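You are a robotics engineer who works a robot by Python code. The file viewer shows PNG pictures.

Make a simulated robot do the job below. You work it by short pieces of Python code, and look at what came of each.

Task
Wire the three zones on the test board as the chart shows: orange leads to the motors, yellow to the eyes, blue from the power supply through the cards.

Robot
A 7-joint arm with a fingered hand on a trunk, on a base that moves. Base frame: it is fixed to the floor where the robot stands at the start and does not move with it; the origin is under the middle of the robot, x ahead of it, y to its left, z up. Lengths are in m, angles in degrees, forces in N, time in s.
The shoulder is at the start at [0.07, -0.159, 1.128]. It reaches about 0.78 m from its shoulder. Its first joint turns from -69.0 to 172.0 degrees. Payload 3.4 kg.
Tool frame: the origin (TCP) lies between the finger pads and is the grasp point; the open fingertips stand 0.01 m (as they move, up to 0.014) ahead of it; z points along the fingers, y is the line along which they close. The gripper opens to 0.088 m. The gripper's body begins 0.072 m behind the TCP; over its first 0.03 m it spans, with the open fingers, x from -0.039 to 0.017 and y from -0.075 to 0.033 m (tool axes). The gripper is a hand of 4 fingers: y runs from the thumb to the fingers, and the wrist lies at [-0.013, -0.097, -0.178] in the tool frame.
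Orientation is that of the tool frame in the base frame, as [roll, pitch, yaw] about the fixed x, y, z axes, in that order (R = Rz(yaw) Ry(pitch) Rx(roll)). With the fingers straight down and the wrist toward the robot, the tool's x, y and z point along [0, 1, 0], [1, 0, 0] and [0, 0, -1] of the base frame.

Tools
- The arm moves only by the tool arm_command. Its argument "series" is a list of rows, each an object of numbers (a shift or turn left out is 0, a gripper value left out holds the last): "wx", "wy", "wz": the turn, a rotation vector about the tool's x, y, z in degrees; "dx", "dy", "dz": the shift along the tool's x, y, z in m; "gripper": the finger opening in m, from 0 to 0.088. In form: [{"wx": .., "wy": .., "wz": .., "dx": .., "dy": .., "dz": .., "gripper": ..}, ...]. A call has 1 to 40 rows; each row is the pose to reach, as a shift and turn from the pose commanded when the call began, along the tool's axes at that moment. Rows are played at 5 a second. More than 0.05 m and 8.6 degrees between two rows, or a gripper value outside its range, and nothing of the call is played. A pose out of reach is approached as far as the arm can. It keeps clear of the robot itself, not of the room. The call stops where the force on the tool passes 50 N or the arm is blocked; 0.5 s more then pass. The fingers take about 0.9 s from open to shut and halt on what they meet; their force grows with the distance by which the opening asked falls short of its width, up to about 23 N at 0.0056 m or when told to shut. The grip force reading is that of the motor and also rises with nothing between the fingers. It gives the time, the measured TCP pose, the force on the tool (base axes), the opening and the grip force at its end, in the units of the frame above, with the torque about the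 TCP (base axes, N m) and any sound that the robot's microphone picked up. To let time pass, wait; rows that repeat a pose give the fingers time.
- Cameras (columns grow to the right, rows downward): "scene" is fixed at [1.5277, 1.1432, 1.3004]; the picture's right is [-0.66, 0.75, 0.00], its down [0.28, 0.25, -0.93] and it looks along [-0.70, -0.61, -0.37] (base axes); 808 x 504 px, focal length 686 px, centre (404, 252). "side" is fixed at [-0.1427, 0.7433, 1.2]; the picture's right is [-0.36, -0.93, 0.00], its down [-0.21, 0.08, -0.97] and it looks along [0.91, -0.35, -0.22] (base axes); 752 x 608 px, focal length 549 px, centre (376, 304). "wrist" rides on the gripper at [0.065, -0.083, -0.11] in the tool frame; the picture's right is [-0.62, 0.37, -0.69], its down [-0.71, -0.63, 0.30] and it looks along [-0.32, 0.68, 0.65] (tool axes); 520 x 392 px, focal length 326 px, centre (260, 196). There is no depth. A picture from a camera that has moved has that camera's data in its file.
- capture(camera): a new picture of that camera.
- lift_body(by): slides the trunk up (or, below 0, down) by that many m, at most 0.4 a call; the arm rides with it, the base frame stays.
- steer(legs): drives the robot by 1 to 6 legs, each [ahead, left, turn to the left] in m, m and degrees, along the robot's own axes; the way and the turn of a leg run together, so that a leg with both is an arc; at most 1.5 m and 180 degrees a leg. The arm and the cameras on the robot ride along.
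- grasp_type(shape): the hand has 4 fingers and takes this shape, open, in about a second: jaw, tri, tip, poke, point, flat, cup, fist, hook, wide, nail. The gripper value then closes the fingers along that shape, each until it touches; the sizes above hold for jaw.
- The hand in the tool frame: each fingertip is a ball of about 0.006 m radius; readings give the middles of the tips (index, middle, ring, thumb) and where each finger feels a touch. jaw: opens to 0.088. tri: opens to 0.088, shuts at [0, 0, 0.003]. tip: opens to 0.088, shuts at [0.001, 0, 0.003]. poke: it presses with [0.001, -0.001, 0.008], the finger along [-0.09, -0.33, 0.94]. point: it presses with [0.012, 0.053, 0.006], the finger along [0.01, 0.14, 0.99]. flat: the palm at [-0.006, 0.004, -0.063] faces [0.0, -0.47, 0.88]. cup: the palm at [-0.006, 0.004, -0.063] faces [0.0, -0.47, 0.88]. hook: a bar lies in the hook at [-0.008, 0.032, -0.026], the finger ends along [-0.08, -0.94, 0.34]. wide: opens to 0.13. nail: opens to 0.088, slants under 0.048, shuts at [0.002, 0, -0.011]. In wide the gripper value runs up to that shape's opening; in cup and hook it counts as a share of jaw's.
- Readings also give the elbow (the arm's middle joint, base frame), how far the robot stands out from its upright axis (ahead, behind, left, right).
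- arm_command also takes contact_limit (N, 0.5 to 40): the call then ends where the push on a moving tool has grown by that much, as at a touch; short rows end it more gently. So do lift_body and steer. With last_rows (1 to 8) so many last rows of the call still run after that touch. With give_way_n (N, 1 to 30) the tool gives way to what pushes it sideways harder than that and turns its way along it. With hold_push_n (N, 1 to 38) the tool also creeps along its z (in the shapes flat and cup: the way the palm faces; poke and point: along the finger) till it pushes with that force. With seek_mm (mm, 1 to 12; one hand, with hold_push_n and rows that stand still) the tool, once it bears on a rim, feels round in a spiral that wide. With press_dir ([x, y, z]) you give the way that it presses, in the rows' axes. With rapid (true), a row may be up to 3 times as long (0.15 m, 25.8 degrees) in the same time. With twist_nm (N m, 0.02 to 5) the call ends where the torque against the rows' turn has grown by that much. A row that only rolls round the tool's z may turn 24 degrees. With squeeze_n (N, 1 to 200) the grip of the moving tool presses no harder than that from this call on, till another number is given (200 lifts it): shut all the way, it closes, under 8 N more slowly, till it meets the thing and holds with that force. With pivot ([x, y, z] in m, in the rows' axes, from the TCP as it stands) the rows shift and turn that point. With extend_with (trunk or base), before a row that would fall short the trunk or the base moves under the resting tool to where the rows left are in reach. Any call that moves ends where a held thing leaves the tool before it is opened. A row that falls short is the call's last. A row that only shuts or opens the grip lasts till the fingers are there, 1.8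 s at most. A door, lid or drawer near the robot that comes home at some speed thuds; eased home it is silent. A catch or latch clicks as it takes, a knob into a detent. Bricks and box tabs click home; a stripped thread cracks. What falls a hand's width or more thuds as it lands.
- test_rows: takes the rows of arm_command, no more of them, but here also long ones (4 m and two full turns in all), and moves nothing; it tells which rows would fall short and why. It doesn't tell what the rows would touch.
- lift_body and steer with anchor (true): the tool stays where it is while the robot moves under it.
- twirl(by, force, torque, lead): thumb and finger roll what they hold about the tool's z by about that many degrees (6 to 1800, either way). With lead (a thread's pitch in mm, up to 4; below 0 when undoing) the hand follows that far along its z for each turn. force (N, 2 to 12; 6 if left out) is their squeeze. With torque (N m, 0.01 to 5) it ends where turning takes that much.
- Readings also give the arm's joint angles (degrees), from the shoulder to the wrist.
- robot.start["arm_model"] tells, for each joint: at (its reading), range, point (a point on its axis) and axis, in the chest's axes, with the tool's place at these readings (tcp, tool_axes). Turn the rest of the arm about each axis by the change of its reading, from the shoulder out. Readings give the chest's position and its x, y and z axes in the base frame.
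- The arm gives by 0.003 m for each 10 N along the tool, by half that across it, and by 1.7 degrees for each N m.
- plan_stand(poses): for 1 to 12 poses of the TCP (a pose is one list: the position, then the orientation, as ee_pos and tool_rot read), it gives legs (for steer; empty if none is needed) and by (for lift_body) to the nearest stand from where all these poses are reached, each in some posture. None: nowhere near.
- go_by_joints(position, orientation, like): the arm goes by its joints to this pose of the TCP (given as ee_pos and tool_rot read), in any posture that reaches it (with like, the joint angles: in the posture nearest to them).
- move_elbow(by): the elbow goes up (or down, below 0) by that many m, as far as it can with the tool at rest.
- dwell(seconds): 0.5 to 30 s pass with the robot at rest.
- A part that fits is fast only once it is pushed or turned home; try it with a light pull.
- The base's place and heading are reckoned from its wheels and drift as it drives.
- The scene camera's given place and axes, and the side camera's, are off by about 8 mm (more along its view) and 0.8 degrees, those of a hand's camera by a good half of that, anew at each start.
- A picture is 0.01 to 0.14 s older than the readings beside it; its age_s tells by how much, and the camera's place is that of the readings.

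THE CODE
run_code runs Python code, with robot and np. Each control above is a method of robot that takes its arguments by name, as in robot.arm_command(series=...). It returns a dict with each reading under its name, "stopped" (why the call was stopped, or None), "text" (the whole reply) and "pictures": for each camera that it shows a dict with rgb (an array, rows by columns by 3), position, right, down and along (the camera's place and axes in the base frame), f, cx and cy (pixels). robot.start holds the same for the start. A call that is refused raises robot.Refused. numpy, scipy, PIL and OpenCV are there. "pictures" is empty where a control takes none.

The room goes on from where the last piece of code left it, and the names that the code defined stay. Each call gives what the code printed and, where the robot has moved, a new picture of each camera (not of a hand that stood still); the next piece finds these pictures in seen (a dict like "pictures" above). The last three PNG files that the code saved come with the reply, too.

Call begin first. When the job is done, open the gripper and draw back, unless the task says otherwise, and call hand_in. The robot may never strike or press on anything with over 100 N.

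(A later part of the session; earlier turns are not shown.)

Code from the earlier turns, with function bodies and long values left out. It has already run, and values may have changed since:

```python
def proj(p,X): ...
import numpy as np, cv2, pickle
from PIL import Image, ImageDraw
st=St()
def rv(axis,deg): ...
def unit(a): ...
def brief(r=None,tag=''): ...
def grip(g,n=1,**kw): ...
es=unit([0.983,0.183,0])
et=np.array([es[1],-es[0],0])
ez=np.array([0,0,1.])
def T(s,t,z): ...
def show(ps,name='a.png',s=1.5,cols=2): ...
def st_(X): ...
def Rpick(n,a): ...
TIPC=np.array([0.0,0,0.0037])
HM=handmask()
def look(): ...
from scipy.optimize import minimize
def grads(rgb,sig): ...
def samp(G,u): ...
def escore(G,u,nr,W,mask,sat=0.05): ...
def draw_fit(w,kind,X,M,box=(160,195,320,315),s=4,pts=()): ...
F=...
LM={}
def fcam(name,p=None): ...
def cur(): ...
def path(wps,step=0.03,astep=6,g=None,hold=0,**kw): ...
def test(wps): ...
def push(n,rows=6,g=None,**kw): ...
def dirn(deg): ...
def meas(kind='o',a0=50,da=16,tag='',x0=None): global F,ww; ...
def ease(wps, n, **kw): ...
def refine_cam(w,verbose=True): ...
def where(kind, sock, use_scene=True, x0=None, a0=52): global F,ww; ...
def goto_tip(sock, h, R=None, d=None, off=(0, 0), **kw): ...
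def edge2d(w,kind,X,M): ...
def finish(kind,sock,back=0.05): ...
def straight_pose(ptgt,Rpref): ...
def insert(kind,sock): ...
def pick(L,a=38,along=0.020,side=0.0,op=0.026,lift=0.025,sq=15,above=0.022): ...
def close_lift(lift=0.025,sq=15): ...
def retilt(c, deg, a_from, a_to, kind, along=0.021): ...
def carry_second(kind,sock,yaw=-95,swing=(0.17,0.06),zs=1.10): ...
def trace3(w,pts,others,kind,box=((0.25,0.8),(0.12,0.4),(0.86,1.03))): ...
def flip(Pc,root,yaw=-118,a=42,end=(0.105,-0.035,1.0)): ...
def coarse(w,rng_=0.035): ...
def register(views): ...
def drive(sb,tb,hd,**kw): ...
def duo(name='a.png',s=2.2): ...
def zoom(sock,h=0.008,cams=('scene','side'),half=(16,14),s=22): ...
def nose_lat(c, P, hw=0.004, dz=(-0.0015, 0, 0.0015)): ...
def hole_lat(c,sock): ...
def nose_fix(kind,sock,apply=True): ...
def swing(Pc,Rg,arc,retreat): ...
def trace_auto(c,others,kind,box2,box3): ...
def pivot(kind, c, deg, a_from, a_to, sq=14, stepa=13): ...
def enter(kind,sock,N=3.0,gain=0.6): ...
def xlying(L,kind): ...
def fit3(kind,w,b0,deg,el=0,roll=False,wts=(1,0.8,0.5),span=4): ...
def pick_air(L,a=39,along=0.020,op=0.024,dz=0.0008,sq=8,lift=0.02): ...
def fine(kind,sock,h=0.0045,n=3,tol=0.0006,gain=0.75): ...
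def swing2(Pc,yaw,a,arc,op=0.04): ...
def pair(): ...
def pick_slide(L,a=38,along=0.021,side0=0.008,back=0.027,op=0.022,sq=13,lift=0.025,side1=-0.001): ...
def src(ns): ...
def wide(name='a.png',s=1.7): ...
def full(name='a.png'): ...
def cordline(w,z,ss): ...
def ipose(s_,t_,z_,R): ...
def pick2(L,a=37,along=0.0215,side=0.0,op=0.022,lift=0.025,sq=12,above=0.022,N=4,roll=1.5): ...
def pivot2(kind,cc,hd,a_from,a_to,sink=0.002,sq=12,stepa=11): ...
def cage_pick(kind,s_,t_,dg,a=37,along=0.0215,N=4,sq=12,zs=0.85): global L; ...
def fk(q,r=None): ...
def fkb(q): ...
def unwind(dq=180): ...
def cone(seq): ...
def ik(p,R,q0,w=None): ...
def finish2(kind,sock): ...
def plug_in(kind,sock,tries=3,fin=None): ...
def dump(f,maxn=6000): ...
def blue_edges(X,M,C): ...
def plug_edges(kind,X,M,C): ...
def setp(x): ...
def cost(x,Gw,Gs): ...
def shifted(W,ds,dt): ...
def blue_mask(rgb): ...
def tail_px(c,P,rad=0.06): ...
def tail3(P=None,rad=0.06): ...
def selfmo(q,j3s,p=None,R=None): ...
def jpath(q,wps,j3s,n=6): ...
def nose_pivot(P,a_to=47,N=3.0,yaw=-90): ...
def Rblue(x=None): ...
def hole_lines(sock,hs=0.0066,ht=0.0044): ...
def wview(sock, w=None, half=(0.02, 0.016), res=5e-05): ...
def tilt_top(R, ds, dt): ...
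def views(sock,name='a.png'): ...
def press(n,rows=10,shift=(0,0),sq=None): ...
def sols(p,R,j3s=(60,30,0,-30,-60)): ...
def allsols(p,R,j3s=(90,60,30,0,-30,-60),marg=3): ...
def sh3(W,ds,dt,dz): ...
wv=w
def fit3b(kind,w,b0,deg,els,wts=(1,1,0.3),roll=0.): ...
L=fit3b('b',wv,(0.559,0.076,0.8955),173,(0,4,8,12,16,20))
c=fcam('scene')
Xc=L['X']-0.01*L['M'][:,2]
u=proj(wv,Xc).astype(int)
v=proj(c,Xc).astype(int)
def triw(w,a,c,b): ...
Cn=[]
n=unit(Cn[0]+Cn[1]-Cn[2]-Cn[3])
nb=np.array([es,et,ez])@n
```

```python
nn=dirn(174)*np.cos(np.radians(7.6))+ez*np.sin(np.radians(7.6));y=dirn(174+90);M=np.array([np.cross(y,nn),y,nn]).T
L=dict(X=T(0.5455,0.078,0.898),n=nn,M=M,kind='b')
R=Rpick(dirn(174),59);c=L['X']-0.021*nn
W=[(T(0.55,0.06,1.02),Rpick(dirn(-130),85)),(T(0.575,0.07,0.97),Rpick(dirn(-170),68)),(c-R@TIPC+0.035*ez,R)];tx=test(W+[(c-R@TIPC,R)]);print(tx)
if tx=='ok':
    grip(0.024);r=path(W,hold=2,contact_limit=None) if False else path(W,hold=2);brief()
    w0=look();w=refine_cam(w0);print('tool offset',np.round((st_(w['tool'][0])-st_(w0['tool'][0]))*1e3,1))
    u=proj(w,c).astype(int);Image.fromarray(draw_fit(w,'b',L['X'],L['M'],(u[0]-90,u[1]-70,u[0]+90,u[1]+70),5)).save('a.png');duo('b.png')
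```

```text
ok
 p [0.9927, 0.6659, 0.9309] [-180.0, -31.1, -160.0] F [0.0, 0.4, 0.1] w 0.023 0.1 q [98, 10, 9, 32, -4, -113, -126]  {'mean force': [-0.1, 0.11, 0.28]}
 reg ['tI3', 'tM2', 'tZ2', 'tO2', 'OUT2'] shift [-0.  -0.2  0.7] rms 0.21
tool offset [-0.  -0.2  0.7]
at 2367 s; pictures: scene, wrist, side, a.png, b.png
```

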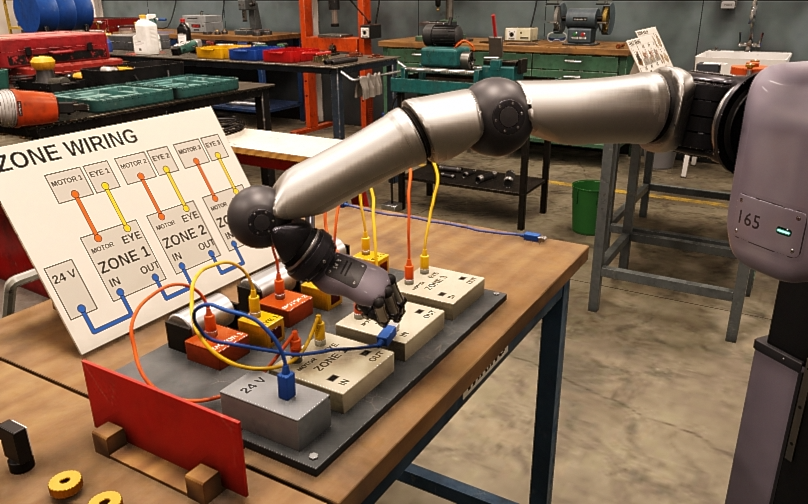

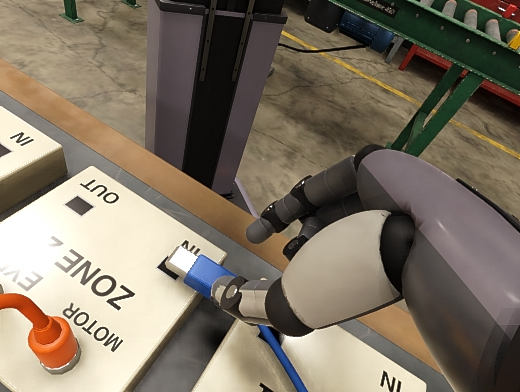

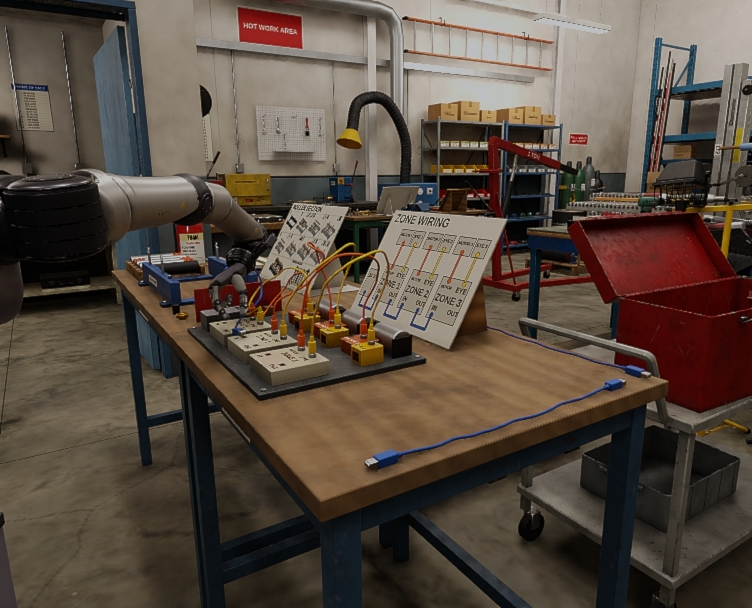

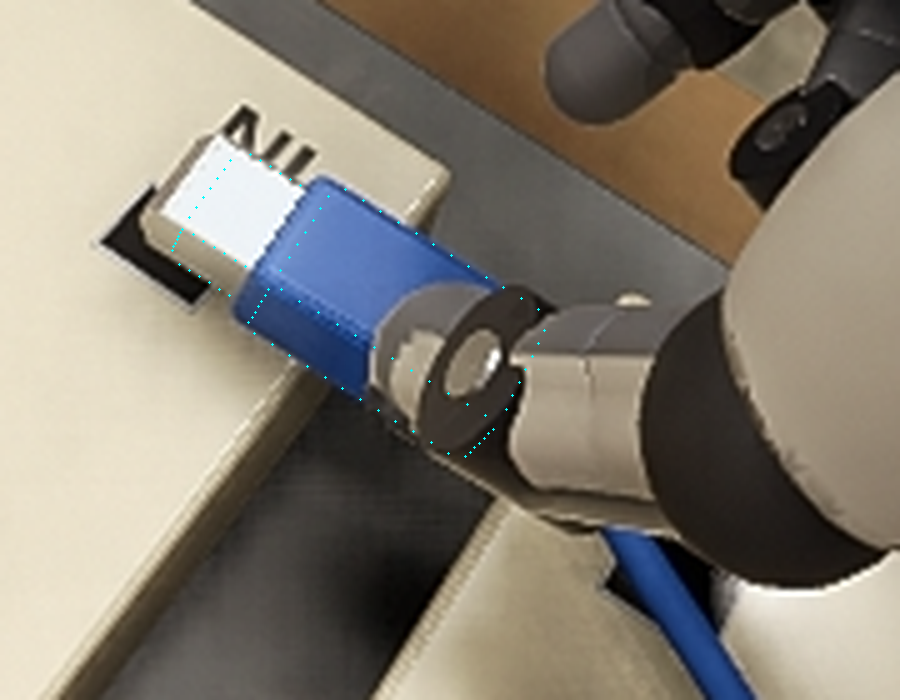

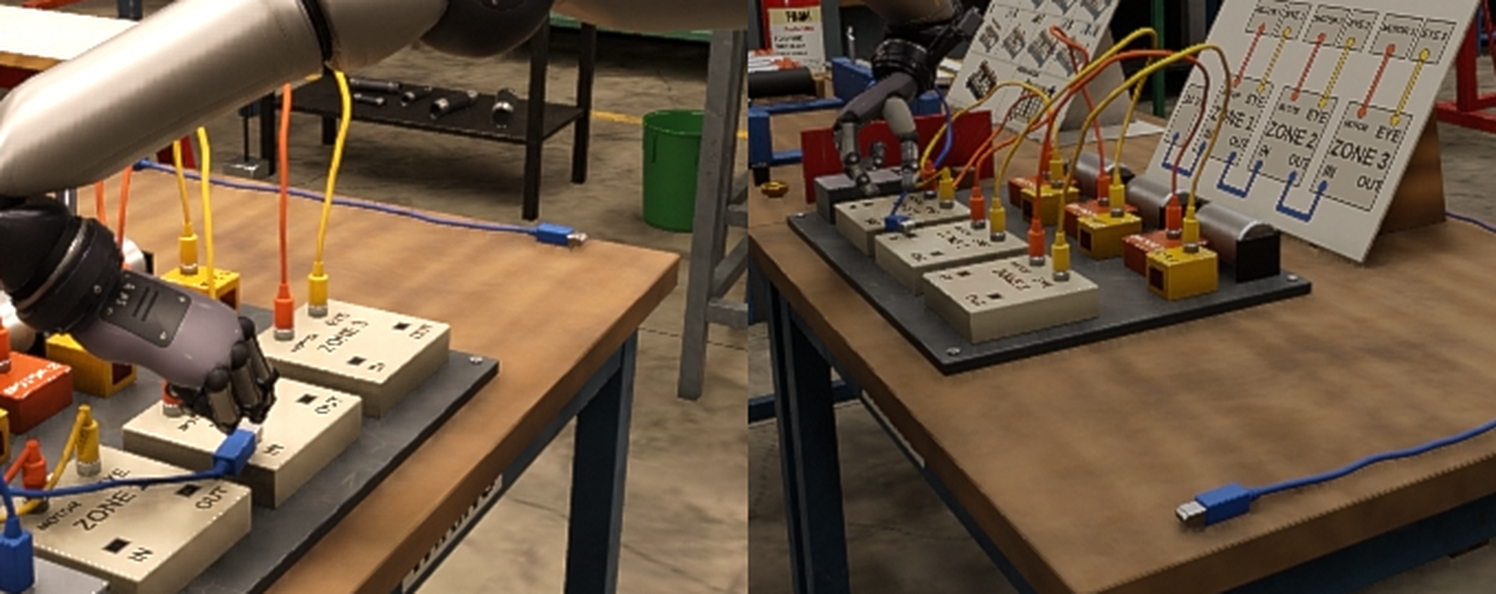

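```python
L['X']=T(0.5440,0.078,0.8985)
ok=pick_air(L,a=66.6,along=0.0215,op=0.024,dz=0.0,sq=10,lift=0.02);print(ok);brief()
if ok:
    im=meas('b',a0=68);Image.fromarray(im).save('a.png') if isinstance(im,np.ndarray) else None
duo('b.png')
```

```text
None [[-0.0005 -0.0169  0.0007]
 [ 0.0031  0.0196  0.0009]] None
lifted 0.0083 10.1 [[0.0015, 0.008, 0.0037], None, None, [0.0006, -0.0068, 0.0031]]
True
 p [0.9893, 0.6639, 0.9191] [180.0, -31.0, -160.0] F [0.0, 0.6, 0.4] w 0.0083 10.1 q [96, 10, 9, 31, -4, -112, -127]  {'mean force': [-0.3, 0.11, -0.28], 'touch': [[0.0015, 0.008, 0.0037], None, None, [0.0006, -0.0068, 0.0031]]}
 [68.2  3.9  0.7 23.1 -0.4  0.6] 102 tip [0.5314 0.0808 0.9223] n s,t,z [-0.972  0.169  0.161]
at 2374 s; pictures: scene, wrist, side, a.png, b.png
```

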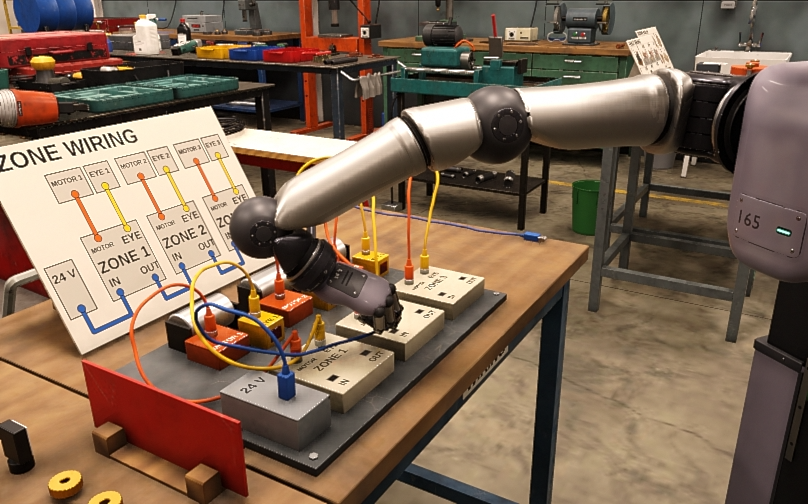

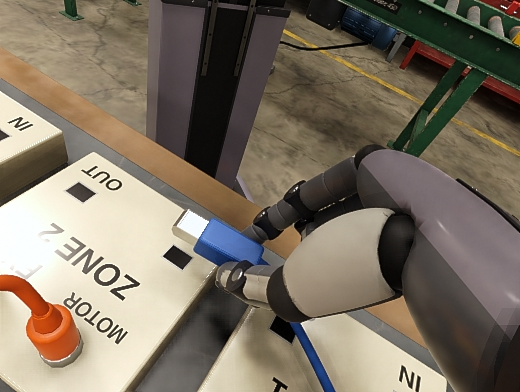

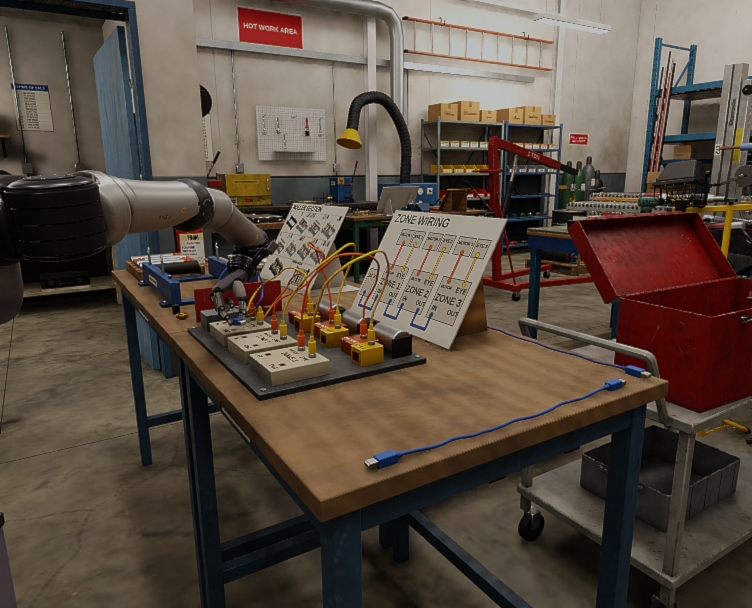

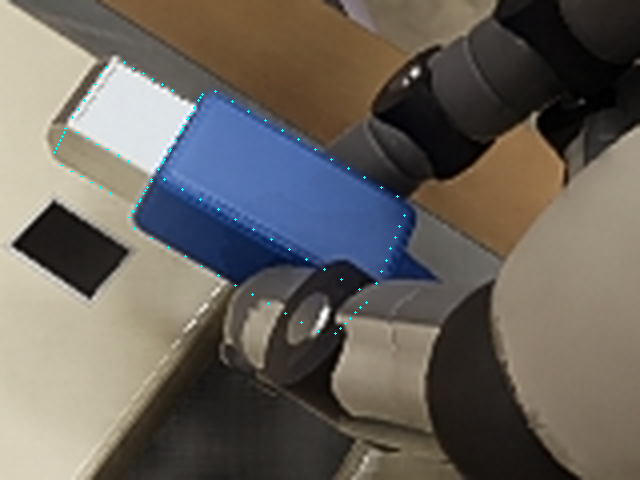

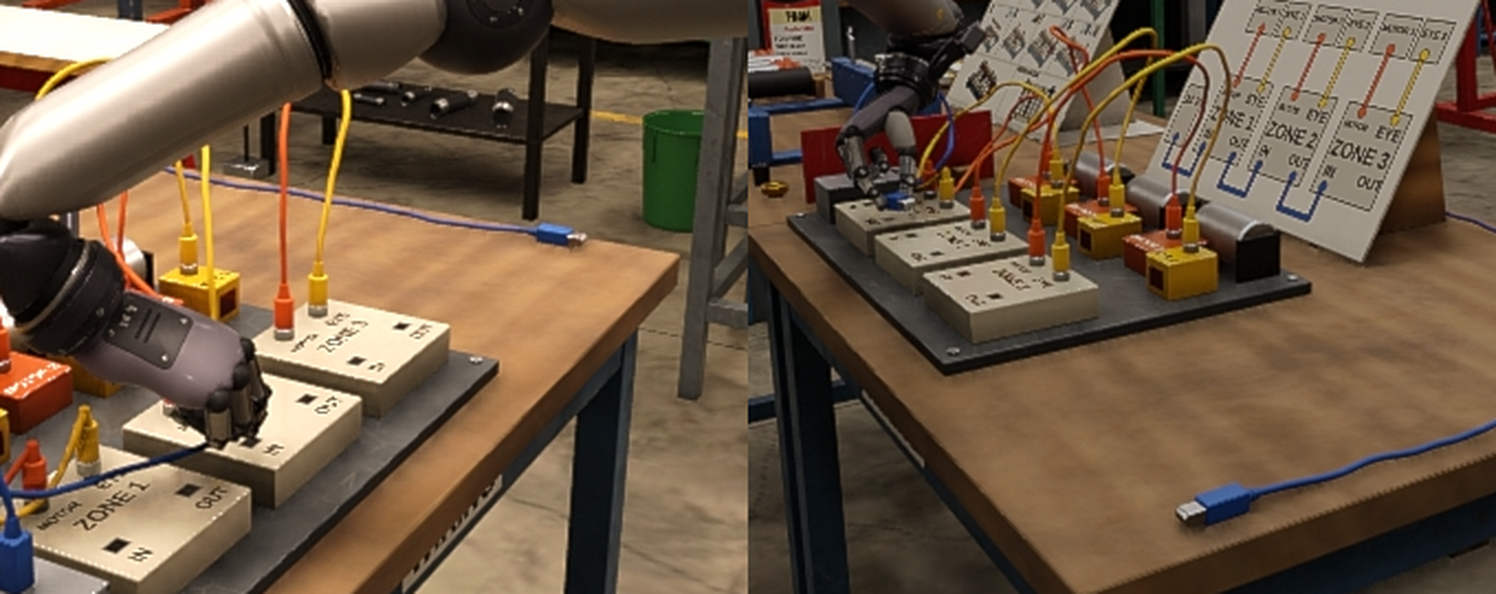

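```python
Ri=Rblue();W=[(T(0.57,0.065,0.965),Rpick(dirn(-172),66)),(T(0.585,0.05,0.99),Rpick(dirn(-125),82)),(T(0.625,0.05,0.99),Rpick(dirn(-95),112)),(T(*LM['IN1'])+0.035*ez-Ri@F['tip'],Ri)]
tx=test(W+[(T(*LM['IN1'])-0.012*ez-Ri@F['tip'],Ri)]);print(tx)
if tx=='ok':
    r=ease(W[:2],20,hold=0);brief()
    if not r['stopped']:
        r=ease(W[2:],26,hold=2);brief();im=meas('b',a0=70,x0=F['x']);duo('b.png')
```

```text
ok
 p [1.0003, 0.6921, 0.9895] [180.0, -8.1, 139.1] F [0.1, 0.3, 0.2] w 0.0083 10.5 q [141, 29, 1, 91, 17, -54, -97]  {'touch': [[0.0015, 0.0073, 0.0036], None, None, [0.0025, -0.0076, 0.0035]]}
 p [1.0901, 0.6872, 0.9599] [169.7, 67.7, 95.5] F [-0.2, 0.2, -0.2] w 0.0083 9.9 q [127, 5, 14, 117, 21, 70, -91]  {'mean force': [0.01, -0.19, -0.46], 'touch': [[0.0001, 0.0081, 0.0033], None, None, [0.0006, -0.0079, 0.0032]]}
 [69.8  0.8  2.7 22.  -1.2  0.4] 97 tip [0.6711 0.0802 0.9256] n s,t,z [ 0.052 -0.032 -0.998]
at 2384 s; pictures: scene, wrist, side, b.png
```

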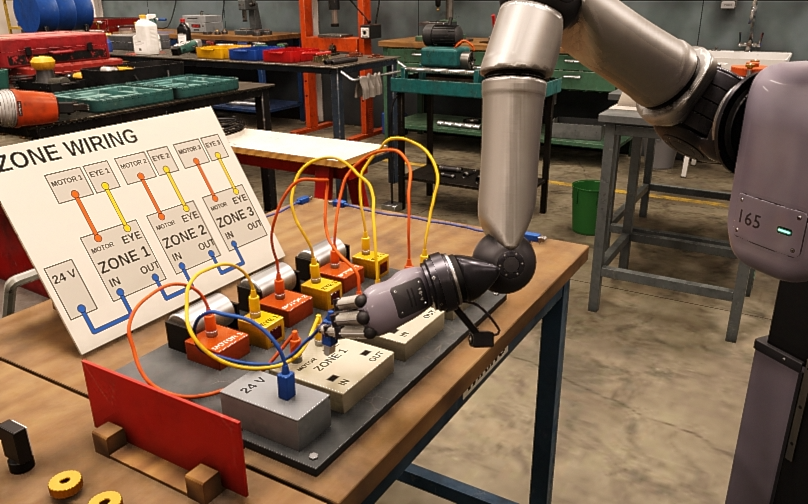

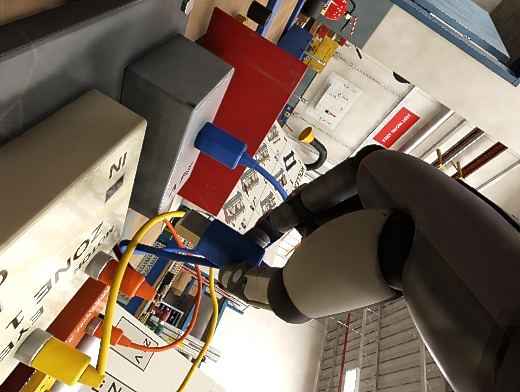

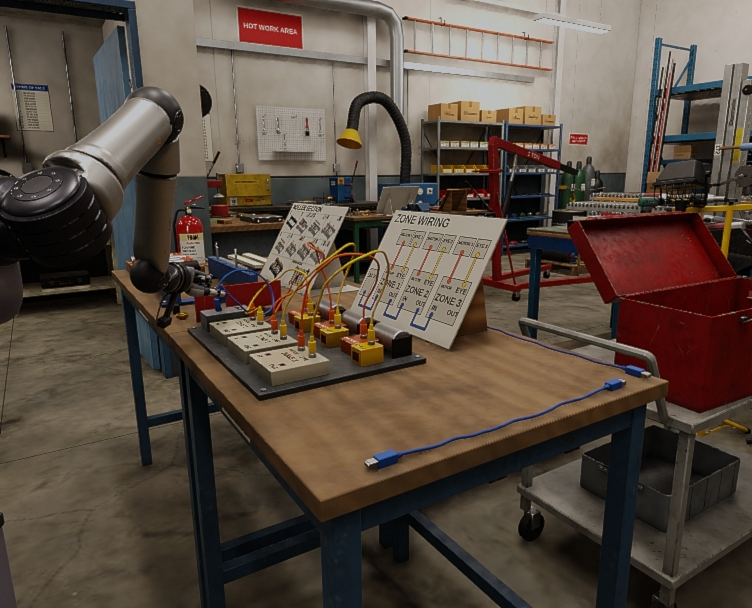

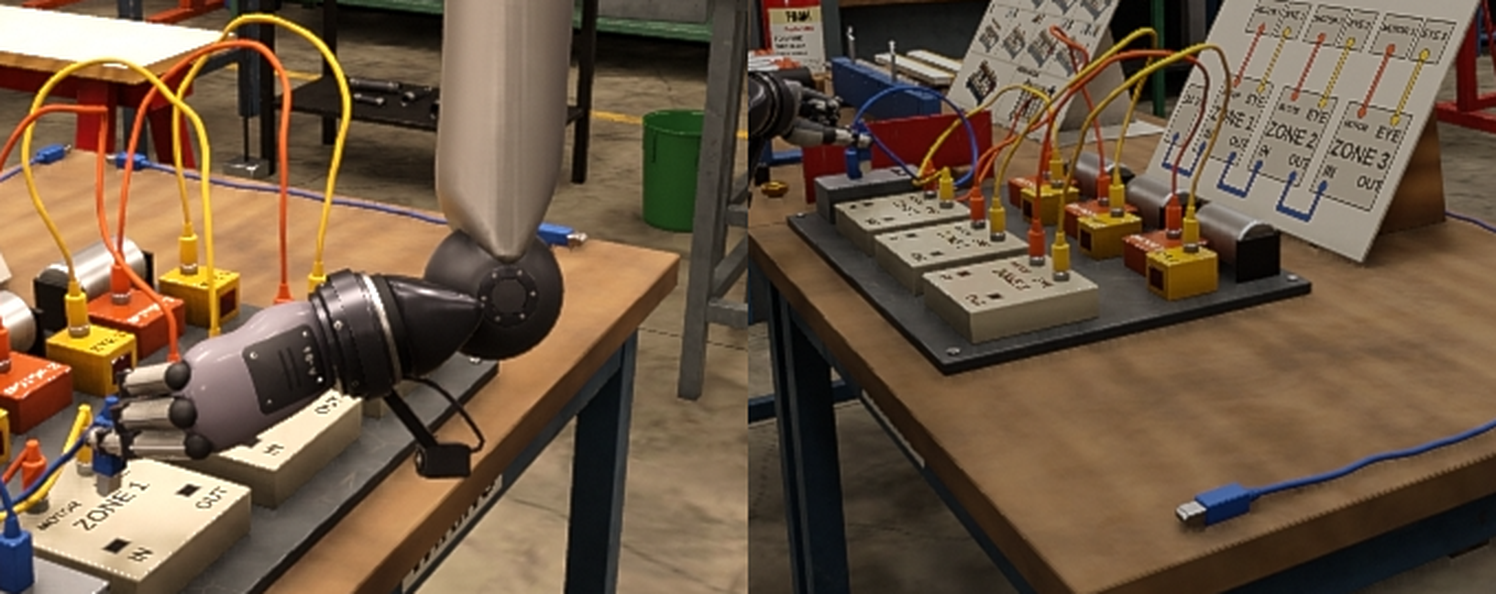

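```python
def hover_blue(sock,h=0.008):
    Ri=Rblue();r=path([(T(*LM[sock])+0.028*ez-Ri@F['tip'],Ri)],step=0.01,astep=4,hold=3)
    d=where('b',sock,x0=F['x'],a0=F['x'][0]);st.d[:2]=0.5*(st.d[:2]+st.d1[:2]) if np.linalg.norm(st.d[:2]-st.d1[:2])<0.003 else st.d1[:2]
    goto_tip(sock,h,R=Rblue());brief();return views(sock)
w=hover_blue('IN1')
```

```text
reg ['tM1', 'tE1', 'tZ1', 'tI1', 'IN1'] shift [-0.5 -1.2  0.9] rms 0.26
 scene shift [-0.7  0.1] q 1.25
 fit [69.3  1.6  2.9 22.  -1.6  0.9] 87 | tip-socket mm [ 0.4  0.1 27.5] -> [ 0.7  0.6 27.4] | lean s,t [-0.9  0.5] | cam z 0.928
 p [1.0883, 0.6885, 0.9321] [175.8, 69.1, 103.0] F [0.2, 0.1, 0.3] w 0.0085 10.0 q [122, 4, 12, 115, 18, 71, -90]  {'mean force': [-0.23, -0.21, -0.5], 'touch': [[0.0008, 0.008, 0.0042], None, None, [0.0001, -0.0068, 0.0023]]}
at 2387 s; pictures: scene, wrist, side, a.png
```

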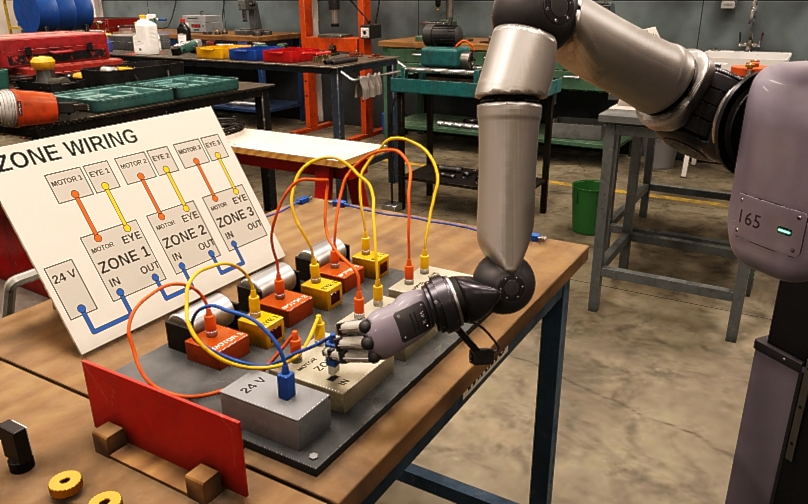

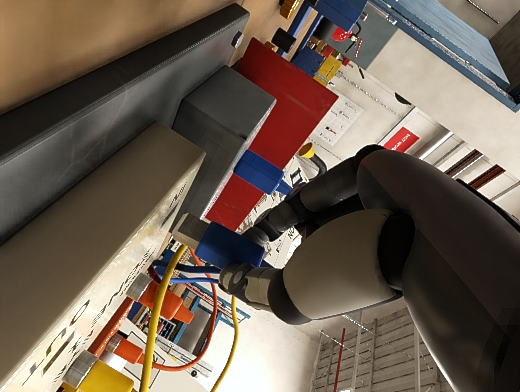

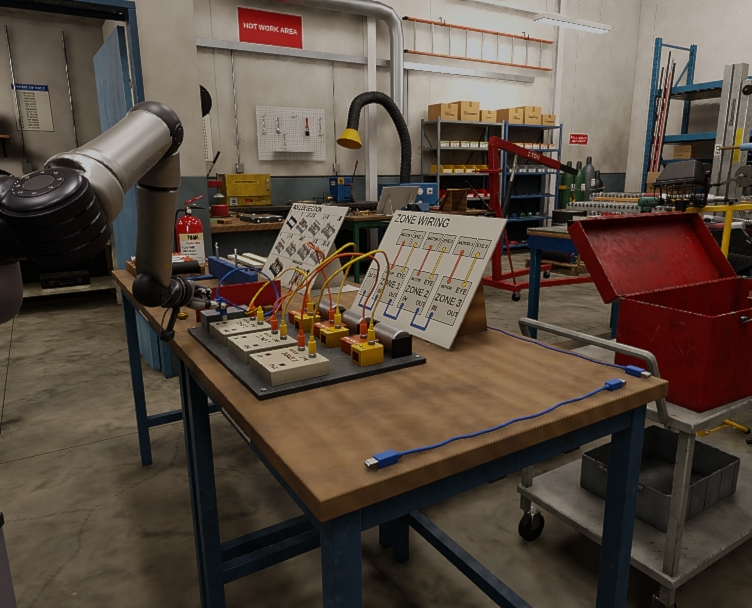

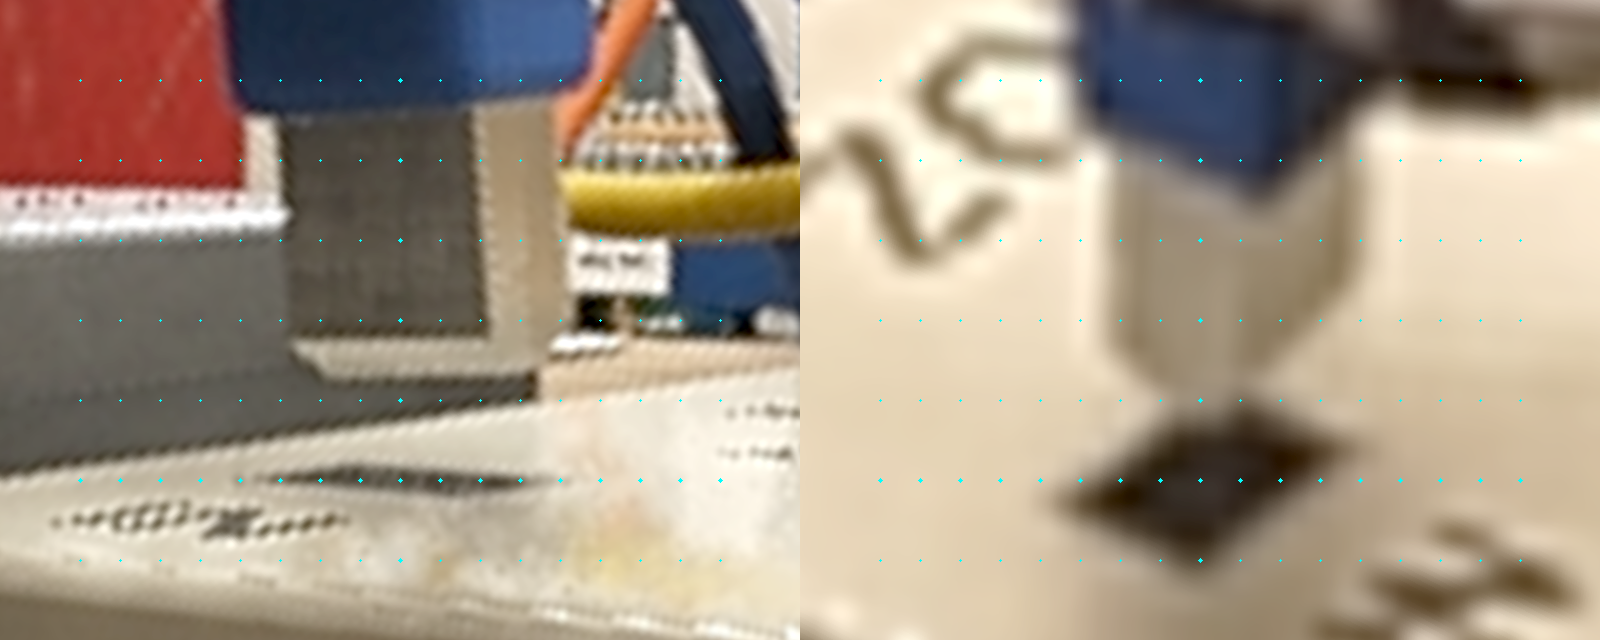

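```python
def correct(sock,ow,os_,lw=0,ls=0,faces=None,h=0.005,hnow=0.008,show_=True):
    # ow, os_: nose minus hole in mm (picture right) in the wrist and scene views; lw, ls: lean of the top to the picture's right, deg
    w=look();X=T(*LM[sock]);B=np.array([es,et]);A=[]
    for c in(w,fcam('scene')): v=unit((X-c['position'])*[1,1,0]);A.append(B@np.cross(v,ez))
    A=np.array(A);d=np.linalg.solve(A,[ow,os_]);l=np.linalg.solve(A,[lw,ls]);R=tilt_top(cur()[1],-l[0],-l[1]);phi0=np.degrees(np.arctan2(A[0][1],-A[0][0]));dy=0
    if faces is not None:
        phi=np.degrees(np.arctan(11.7*faces[1]/(8.0*faces[0])));dy=phi0-phi
        # phi is smaller than phi0 when the front face is turned toward the camera
        v=unit((X-w['position'])*[1,1,0]);sg=np.sign(np.cross(v,et)[2]);R=rv(ez,sg*dy*0.8)@R
    print('rs',np.round(A,2).tolist(),'offset',np.round(d,2),'lean',np.round(l,1),'phi0',round(phi0,1),'yaw err',round(dy,1))
    st.d[:]=[d[0]*1e-3,d[1]*1e-3,hnow];goto_tip(sock,h,R=R)
    if show_: return views(sock)
w=correct('IN1',1.35,1.15,-3.2,0.8,faces=(199,80))
```

```text
rs [[-0.82, 0.58], [-0.62, -0.79]] offset [-1.73 -0.11] lean [ 2.1 -2.6] phi0 35.1 yaw err 4.7
at 2388 s; pictures: scene, wrist, side, a.png
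```

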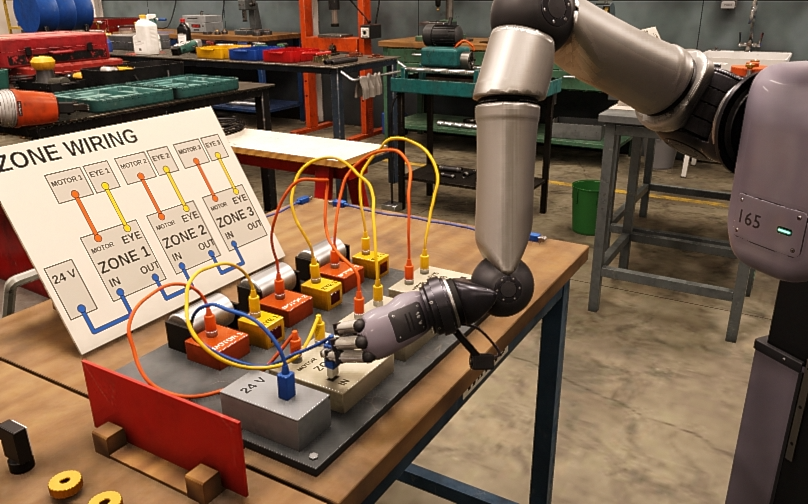

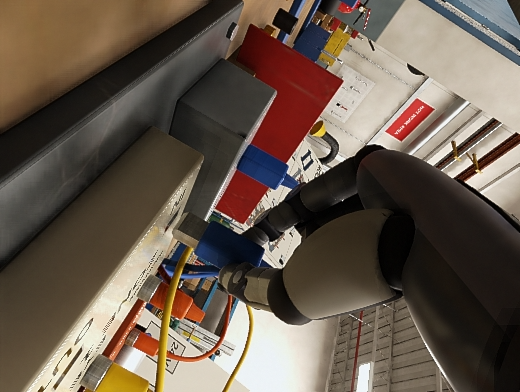

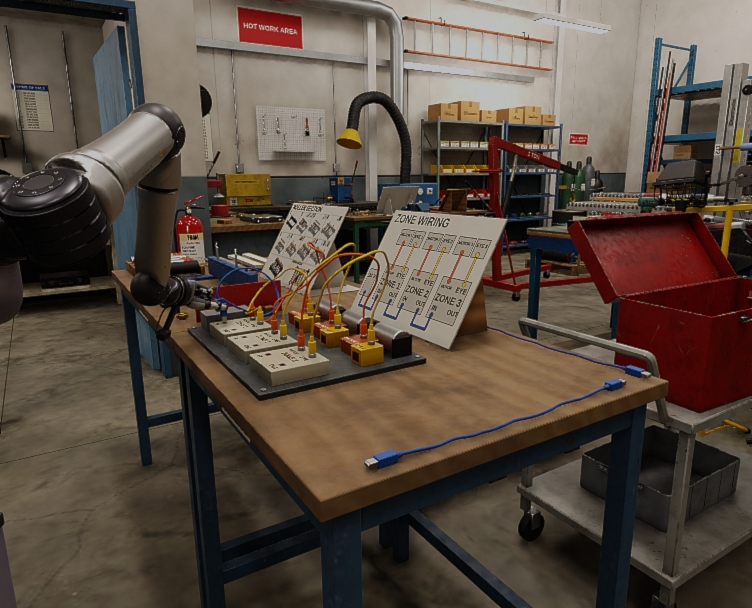

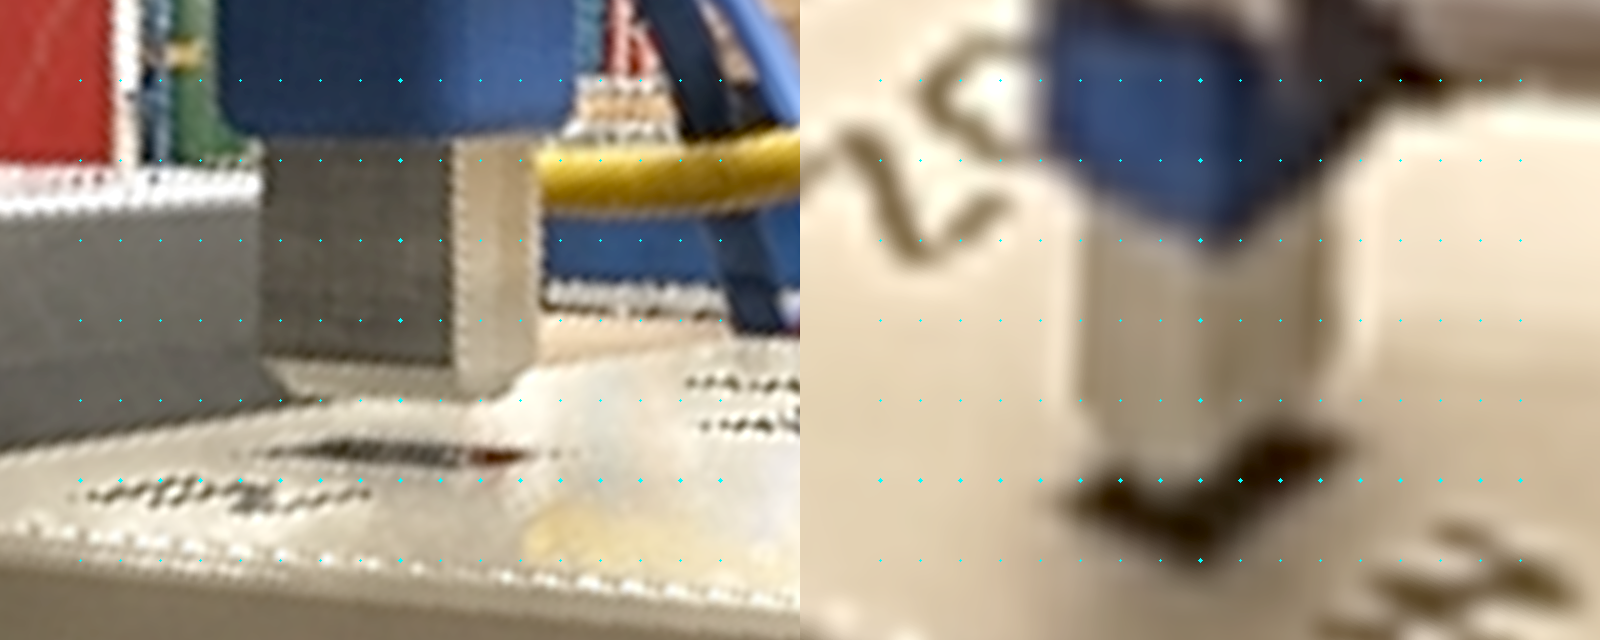

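```python
X=T(*LM['IN1']);v=unit((X-w['position'])*[1,1,0]);print('phi0',np.degrees(np.arctan2(v@es,v@et)))
p0=st_(cur()[0]);r=push(3.0,14,squeeze_n=16);print('entry',r.get('mean force'),r.get('heard') or '','moved',np.round((st_(cur()[0])-p0)*1e3,1))
ims=[wview('IN1',look())[0],wview('IN1',fcam('scene'))[0]]
r=press(5.5);ims+=[wview('IN1',look())[0],wview('IN1',fcam('scene'))[0]];show(ims,s=0.8,cols=2)
```

```text
phi0 31.250340585278845
entry [0.12, -0.02, 1.28]  moved [ 0.1 -0.6 -6.3]
5.5 N: F [-0.6 -0.   3.7] moved [ 0.4  1.4 -0.9]   grip 19.9
at 2393 s; pictures: scene, wrist, side, a.png
```

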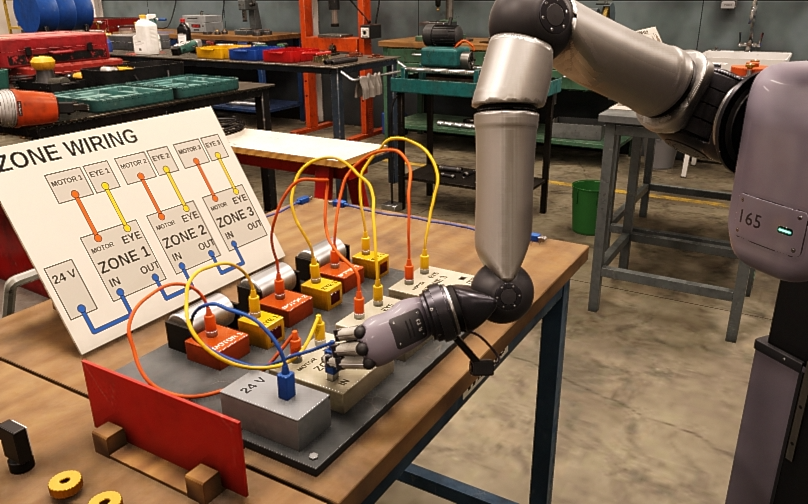

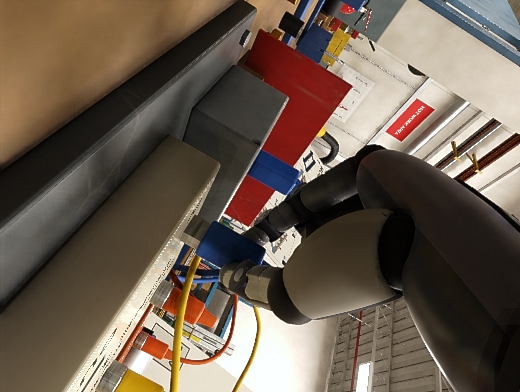

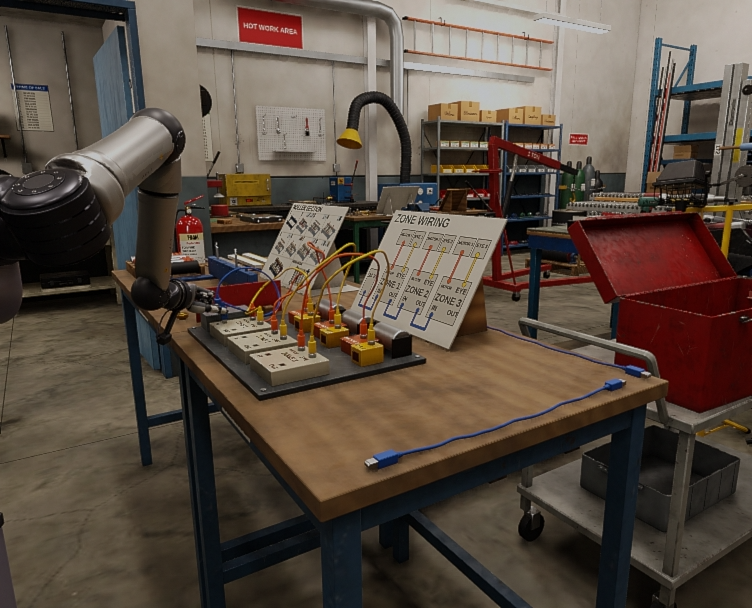

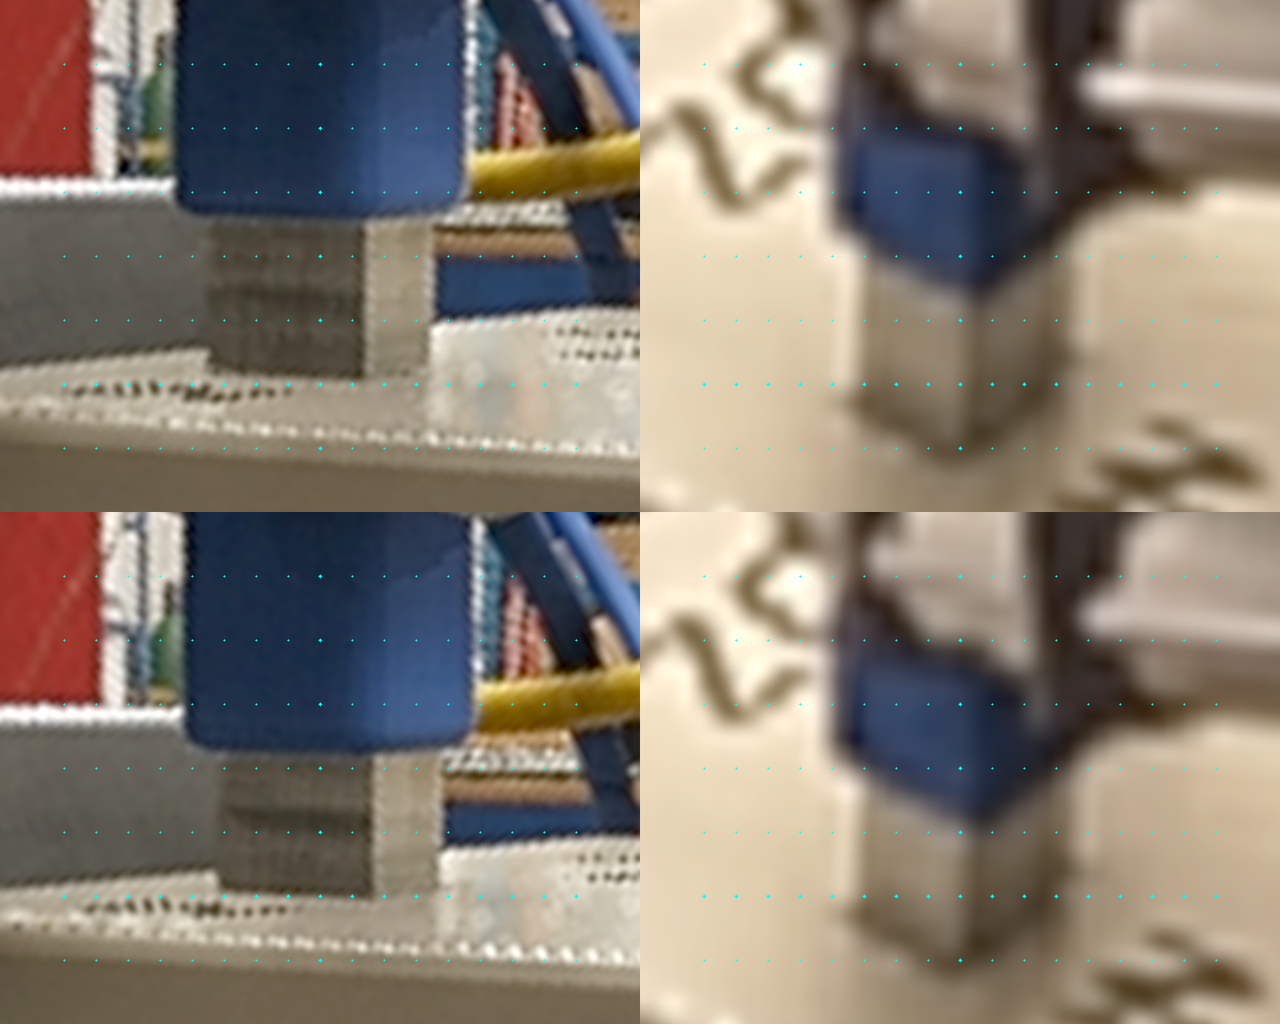

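```python
def press_to_snap(sock,forces=(8,11,14,17,19)):
    ims=[];ok=False
    for n in forces:
        r=press(n);im=wview(sock,look())[0];ims.append(im)
        if r['stopped'] or r.get('heard'): ok='snap' in str(r.get('heard'));break
    ims.append(wview(sock,fcam('scene'))[0])
    while len(ims)%3: ims.append(ims[-1]*0)
    show(ims,s=0.65,cols=3);return ok
ok=press_to_snap('IN1');brief()
```

```text
8 N: F [-0.5  0.2  5.4] moved [-0.5 -0.6 -3.8]   grip 19.9
11 N: F [-0.5 -0.2  9.1] moved [ 0.6 -1.4 -1.6]   grip 23.2
14 N: F [-1.1  0.1 10.9] moved [-0.5  1.8 -4.6] snap  grip 23.0
 p [1.0894, 0.6854, 0.9124] [169.8, 66.7, 93.8] F [0.1, 0.4, 10.4] w 0.0073 23.0 q [118, 4, 13, 111, 21, 72, -88]  {'mean force': [-1.02, -0.33, 10.92], 'touch': [[0.0001, 0.0082, 0.0032], None, None, [0.0004, -0.0062, 0.0034]], 'heard': 'snap'}
at 2400 s; pictures: scene, wrist, side, a.png
```

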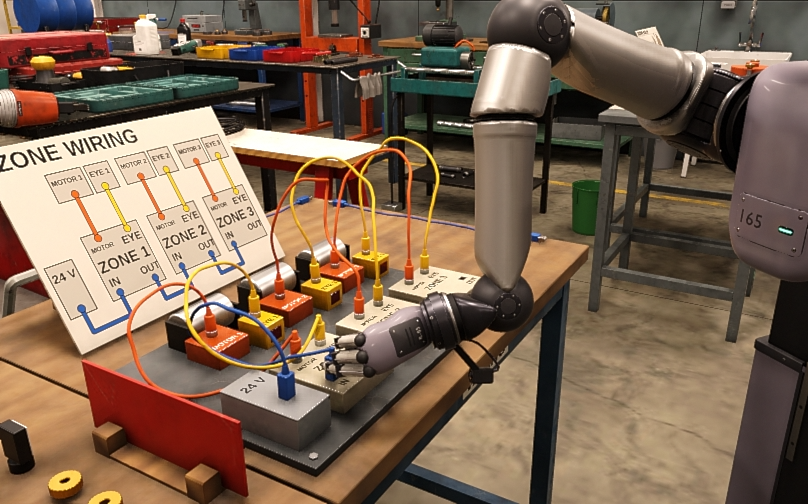

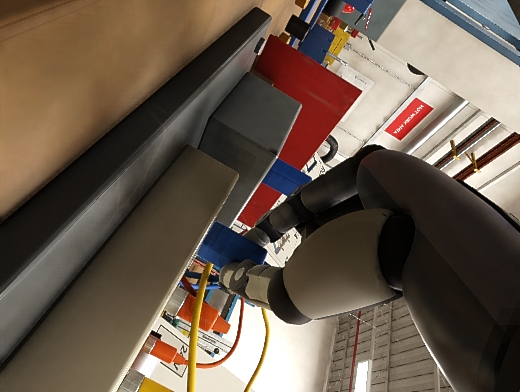

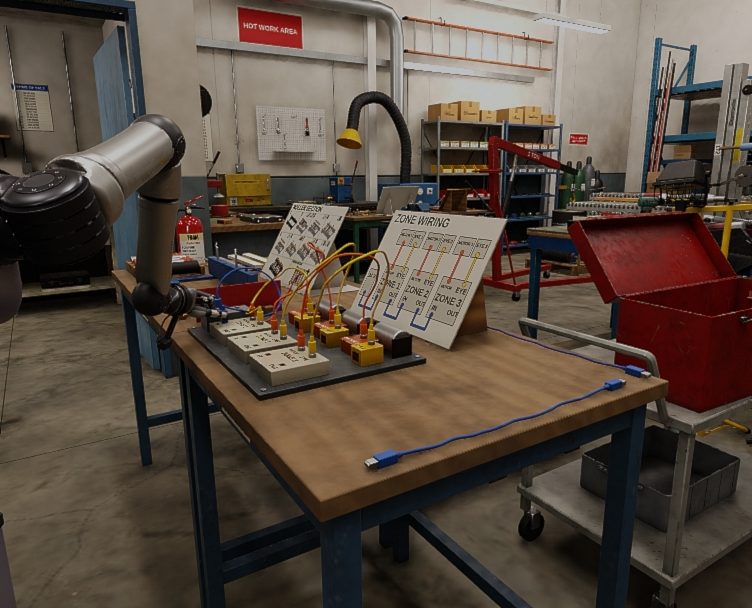

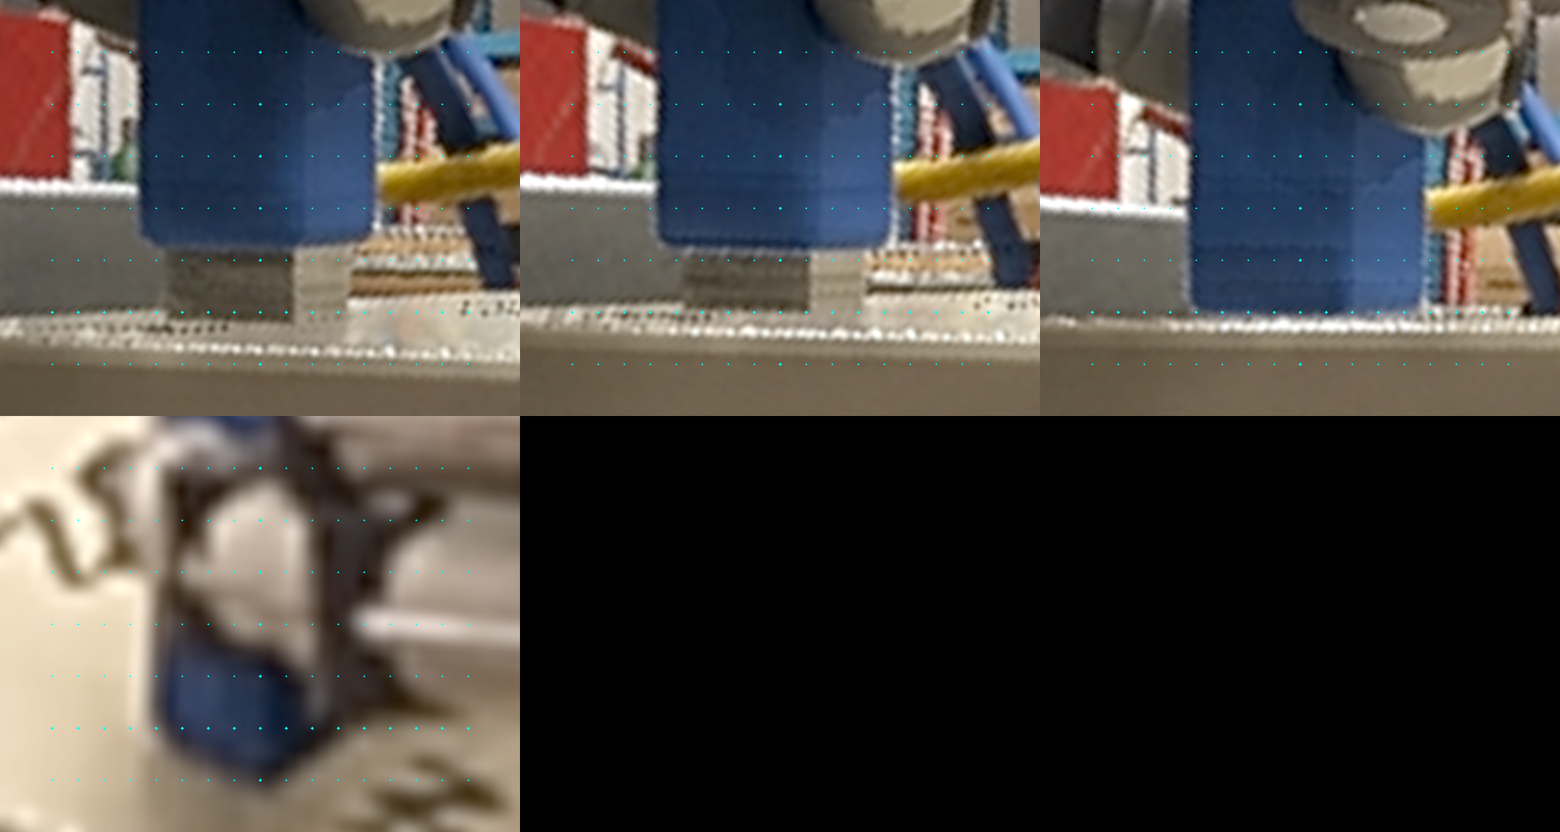

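```python
im=finish('b','IN1');brief();duo('b.png')
w=look();show([wview('IN1',w)[0],wview('24V',w)[0]],s=1)
```

```text
no landmarks
 standing IN1 lean [ 6.5 12.3] gap mm 0.6 [-0.2  0.1] 57
 p [1.0732, 0.7423, 0.9734] [170.6, 66.4, 94.4] F [0.3, 0.2, 0.0] w 0.0247 0.1 q [130, 2, 22, 123, 32, 75, -93]
at 2408 s; pictures: scene, wrist, side, b.png, a.png
```

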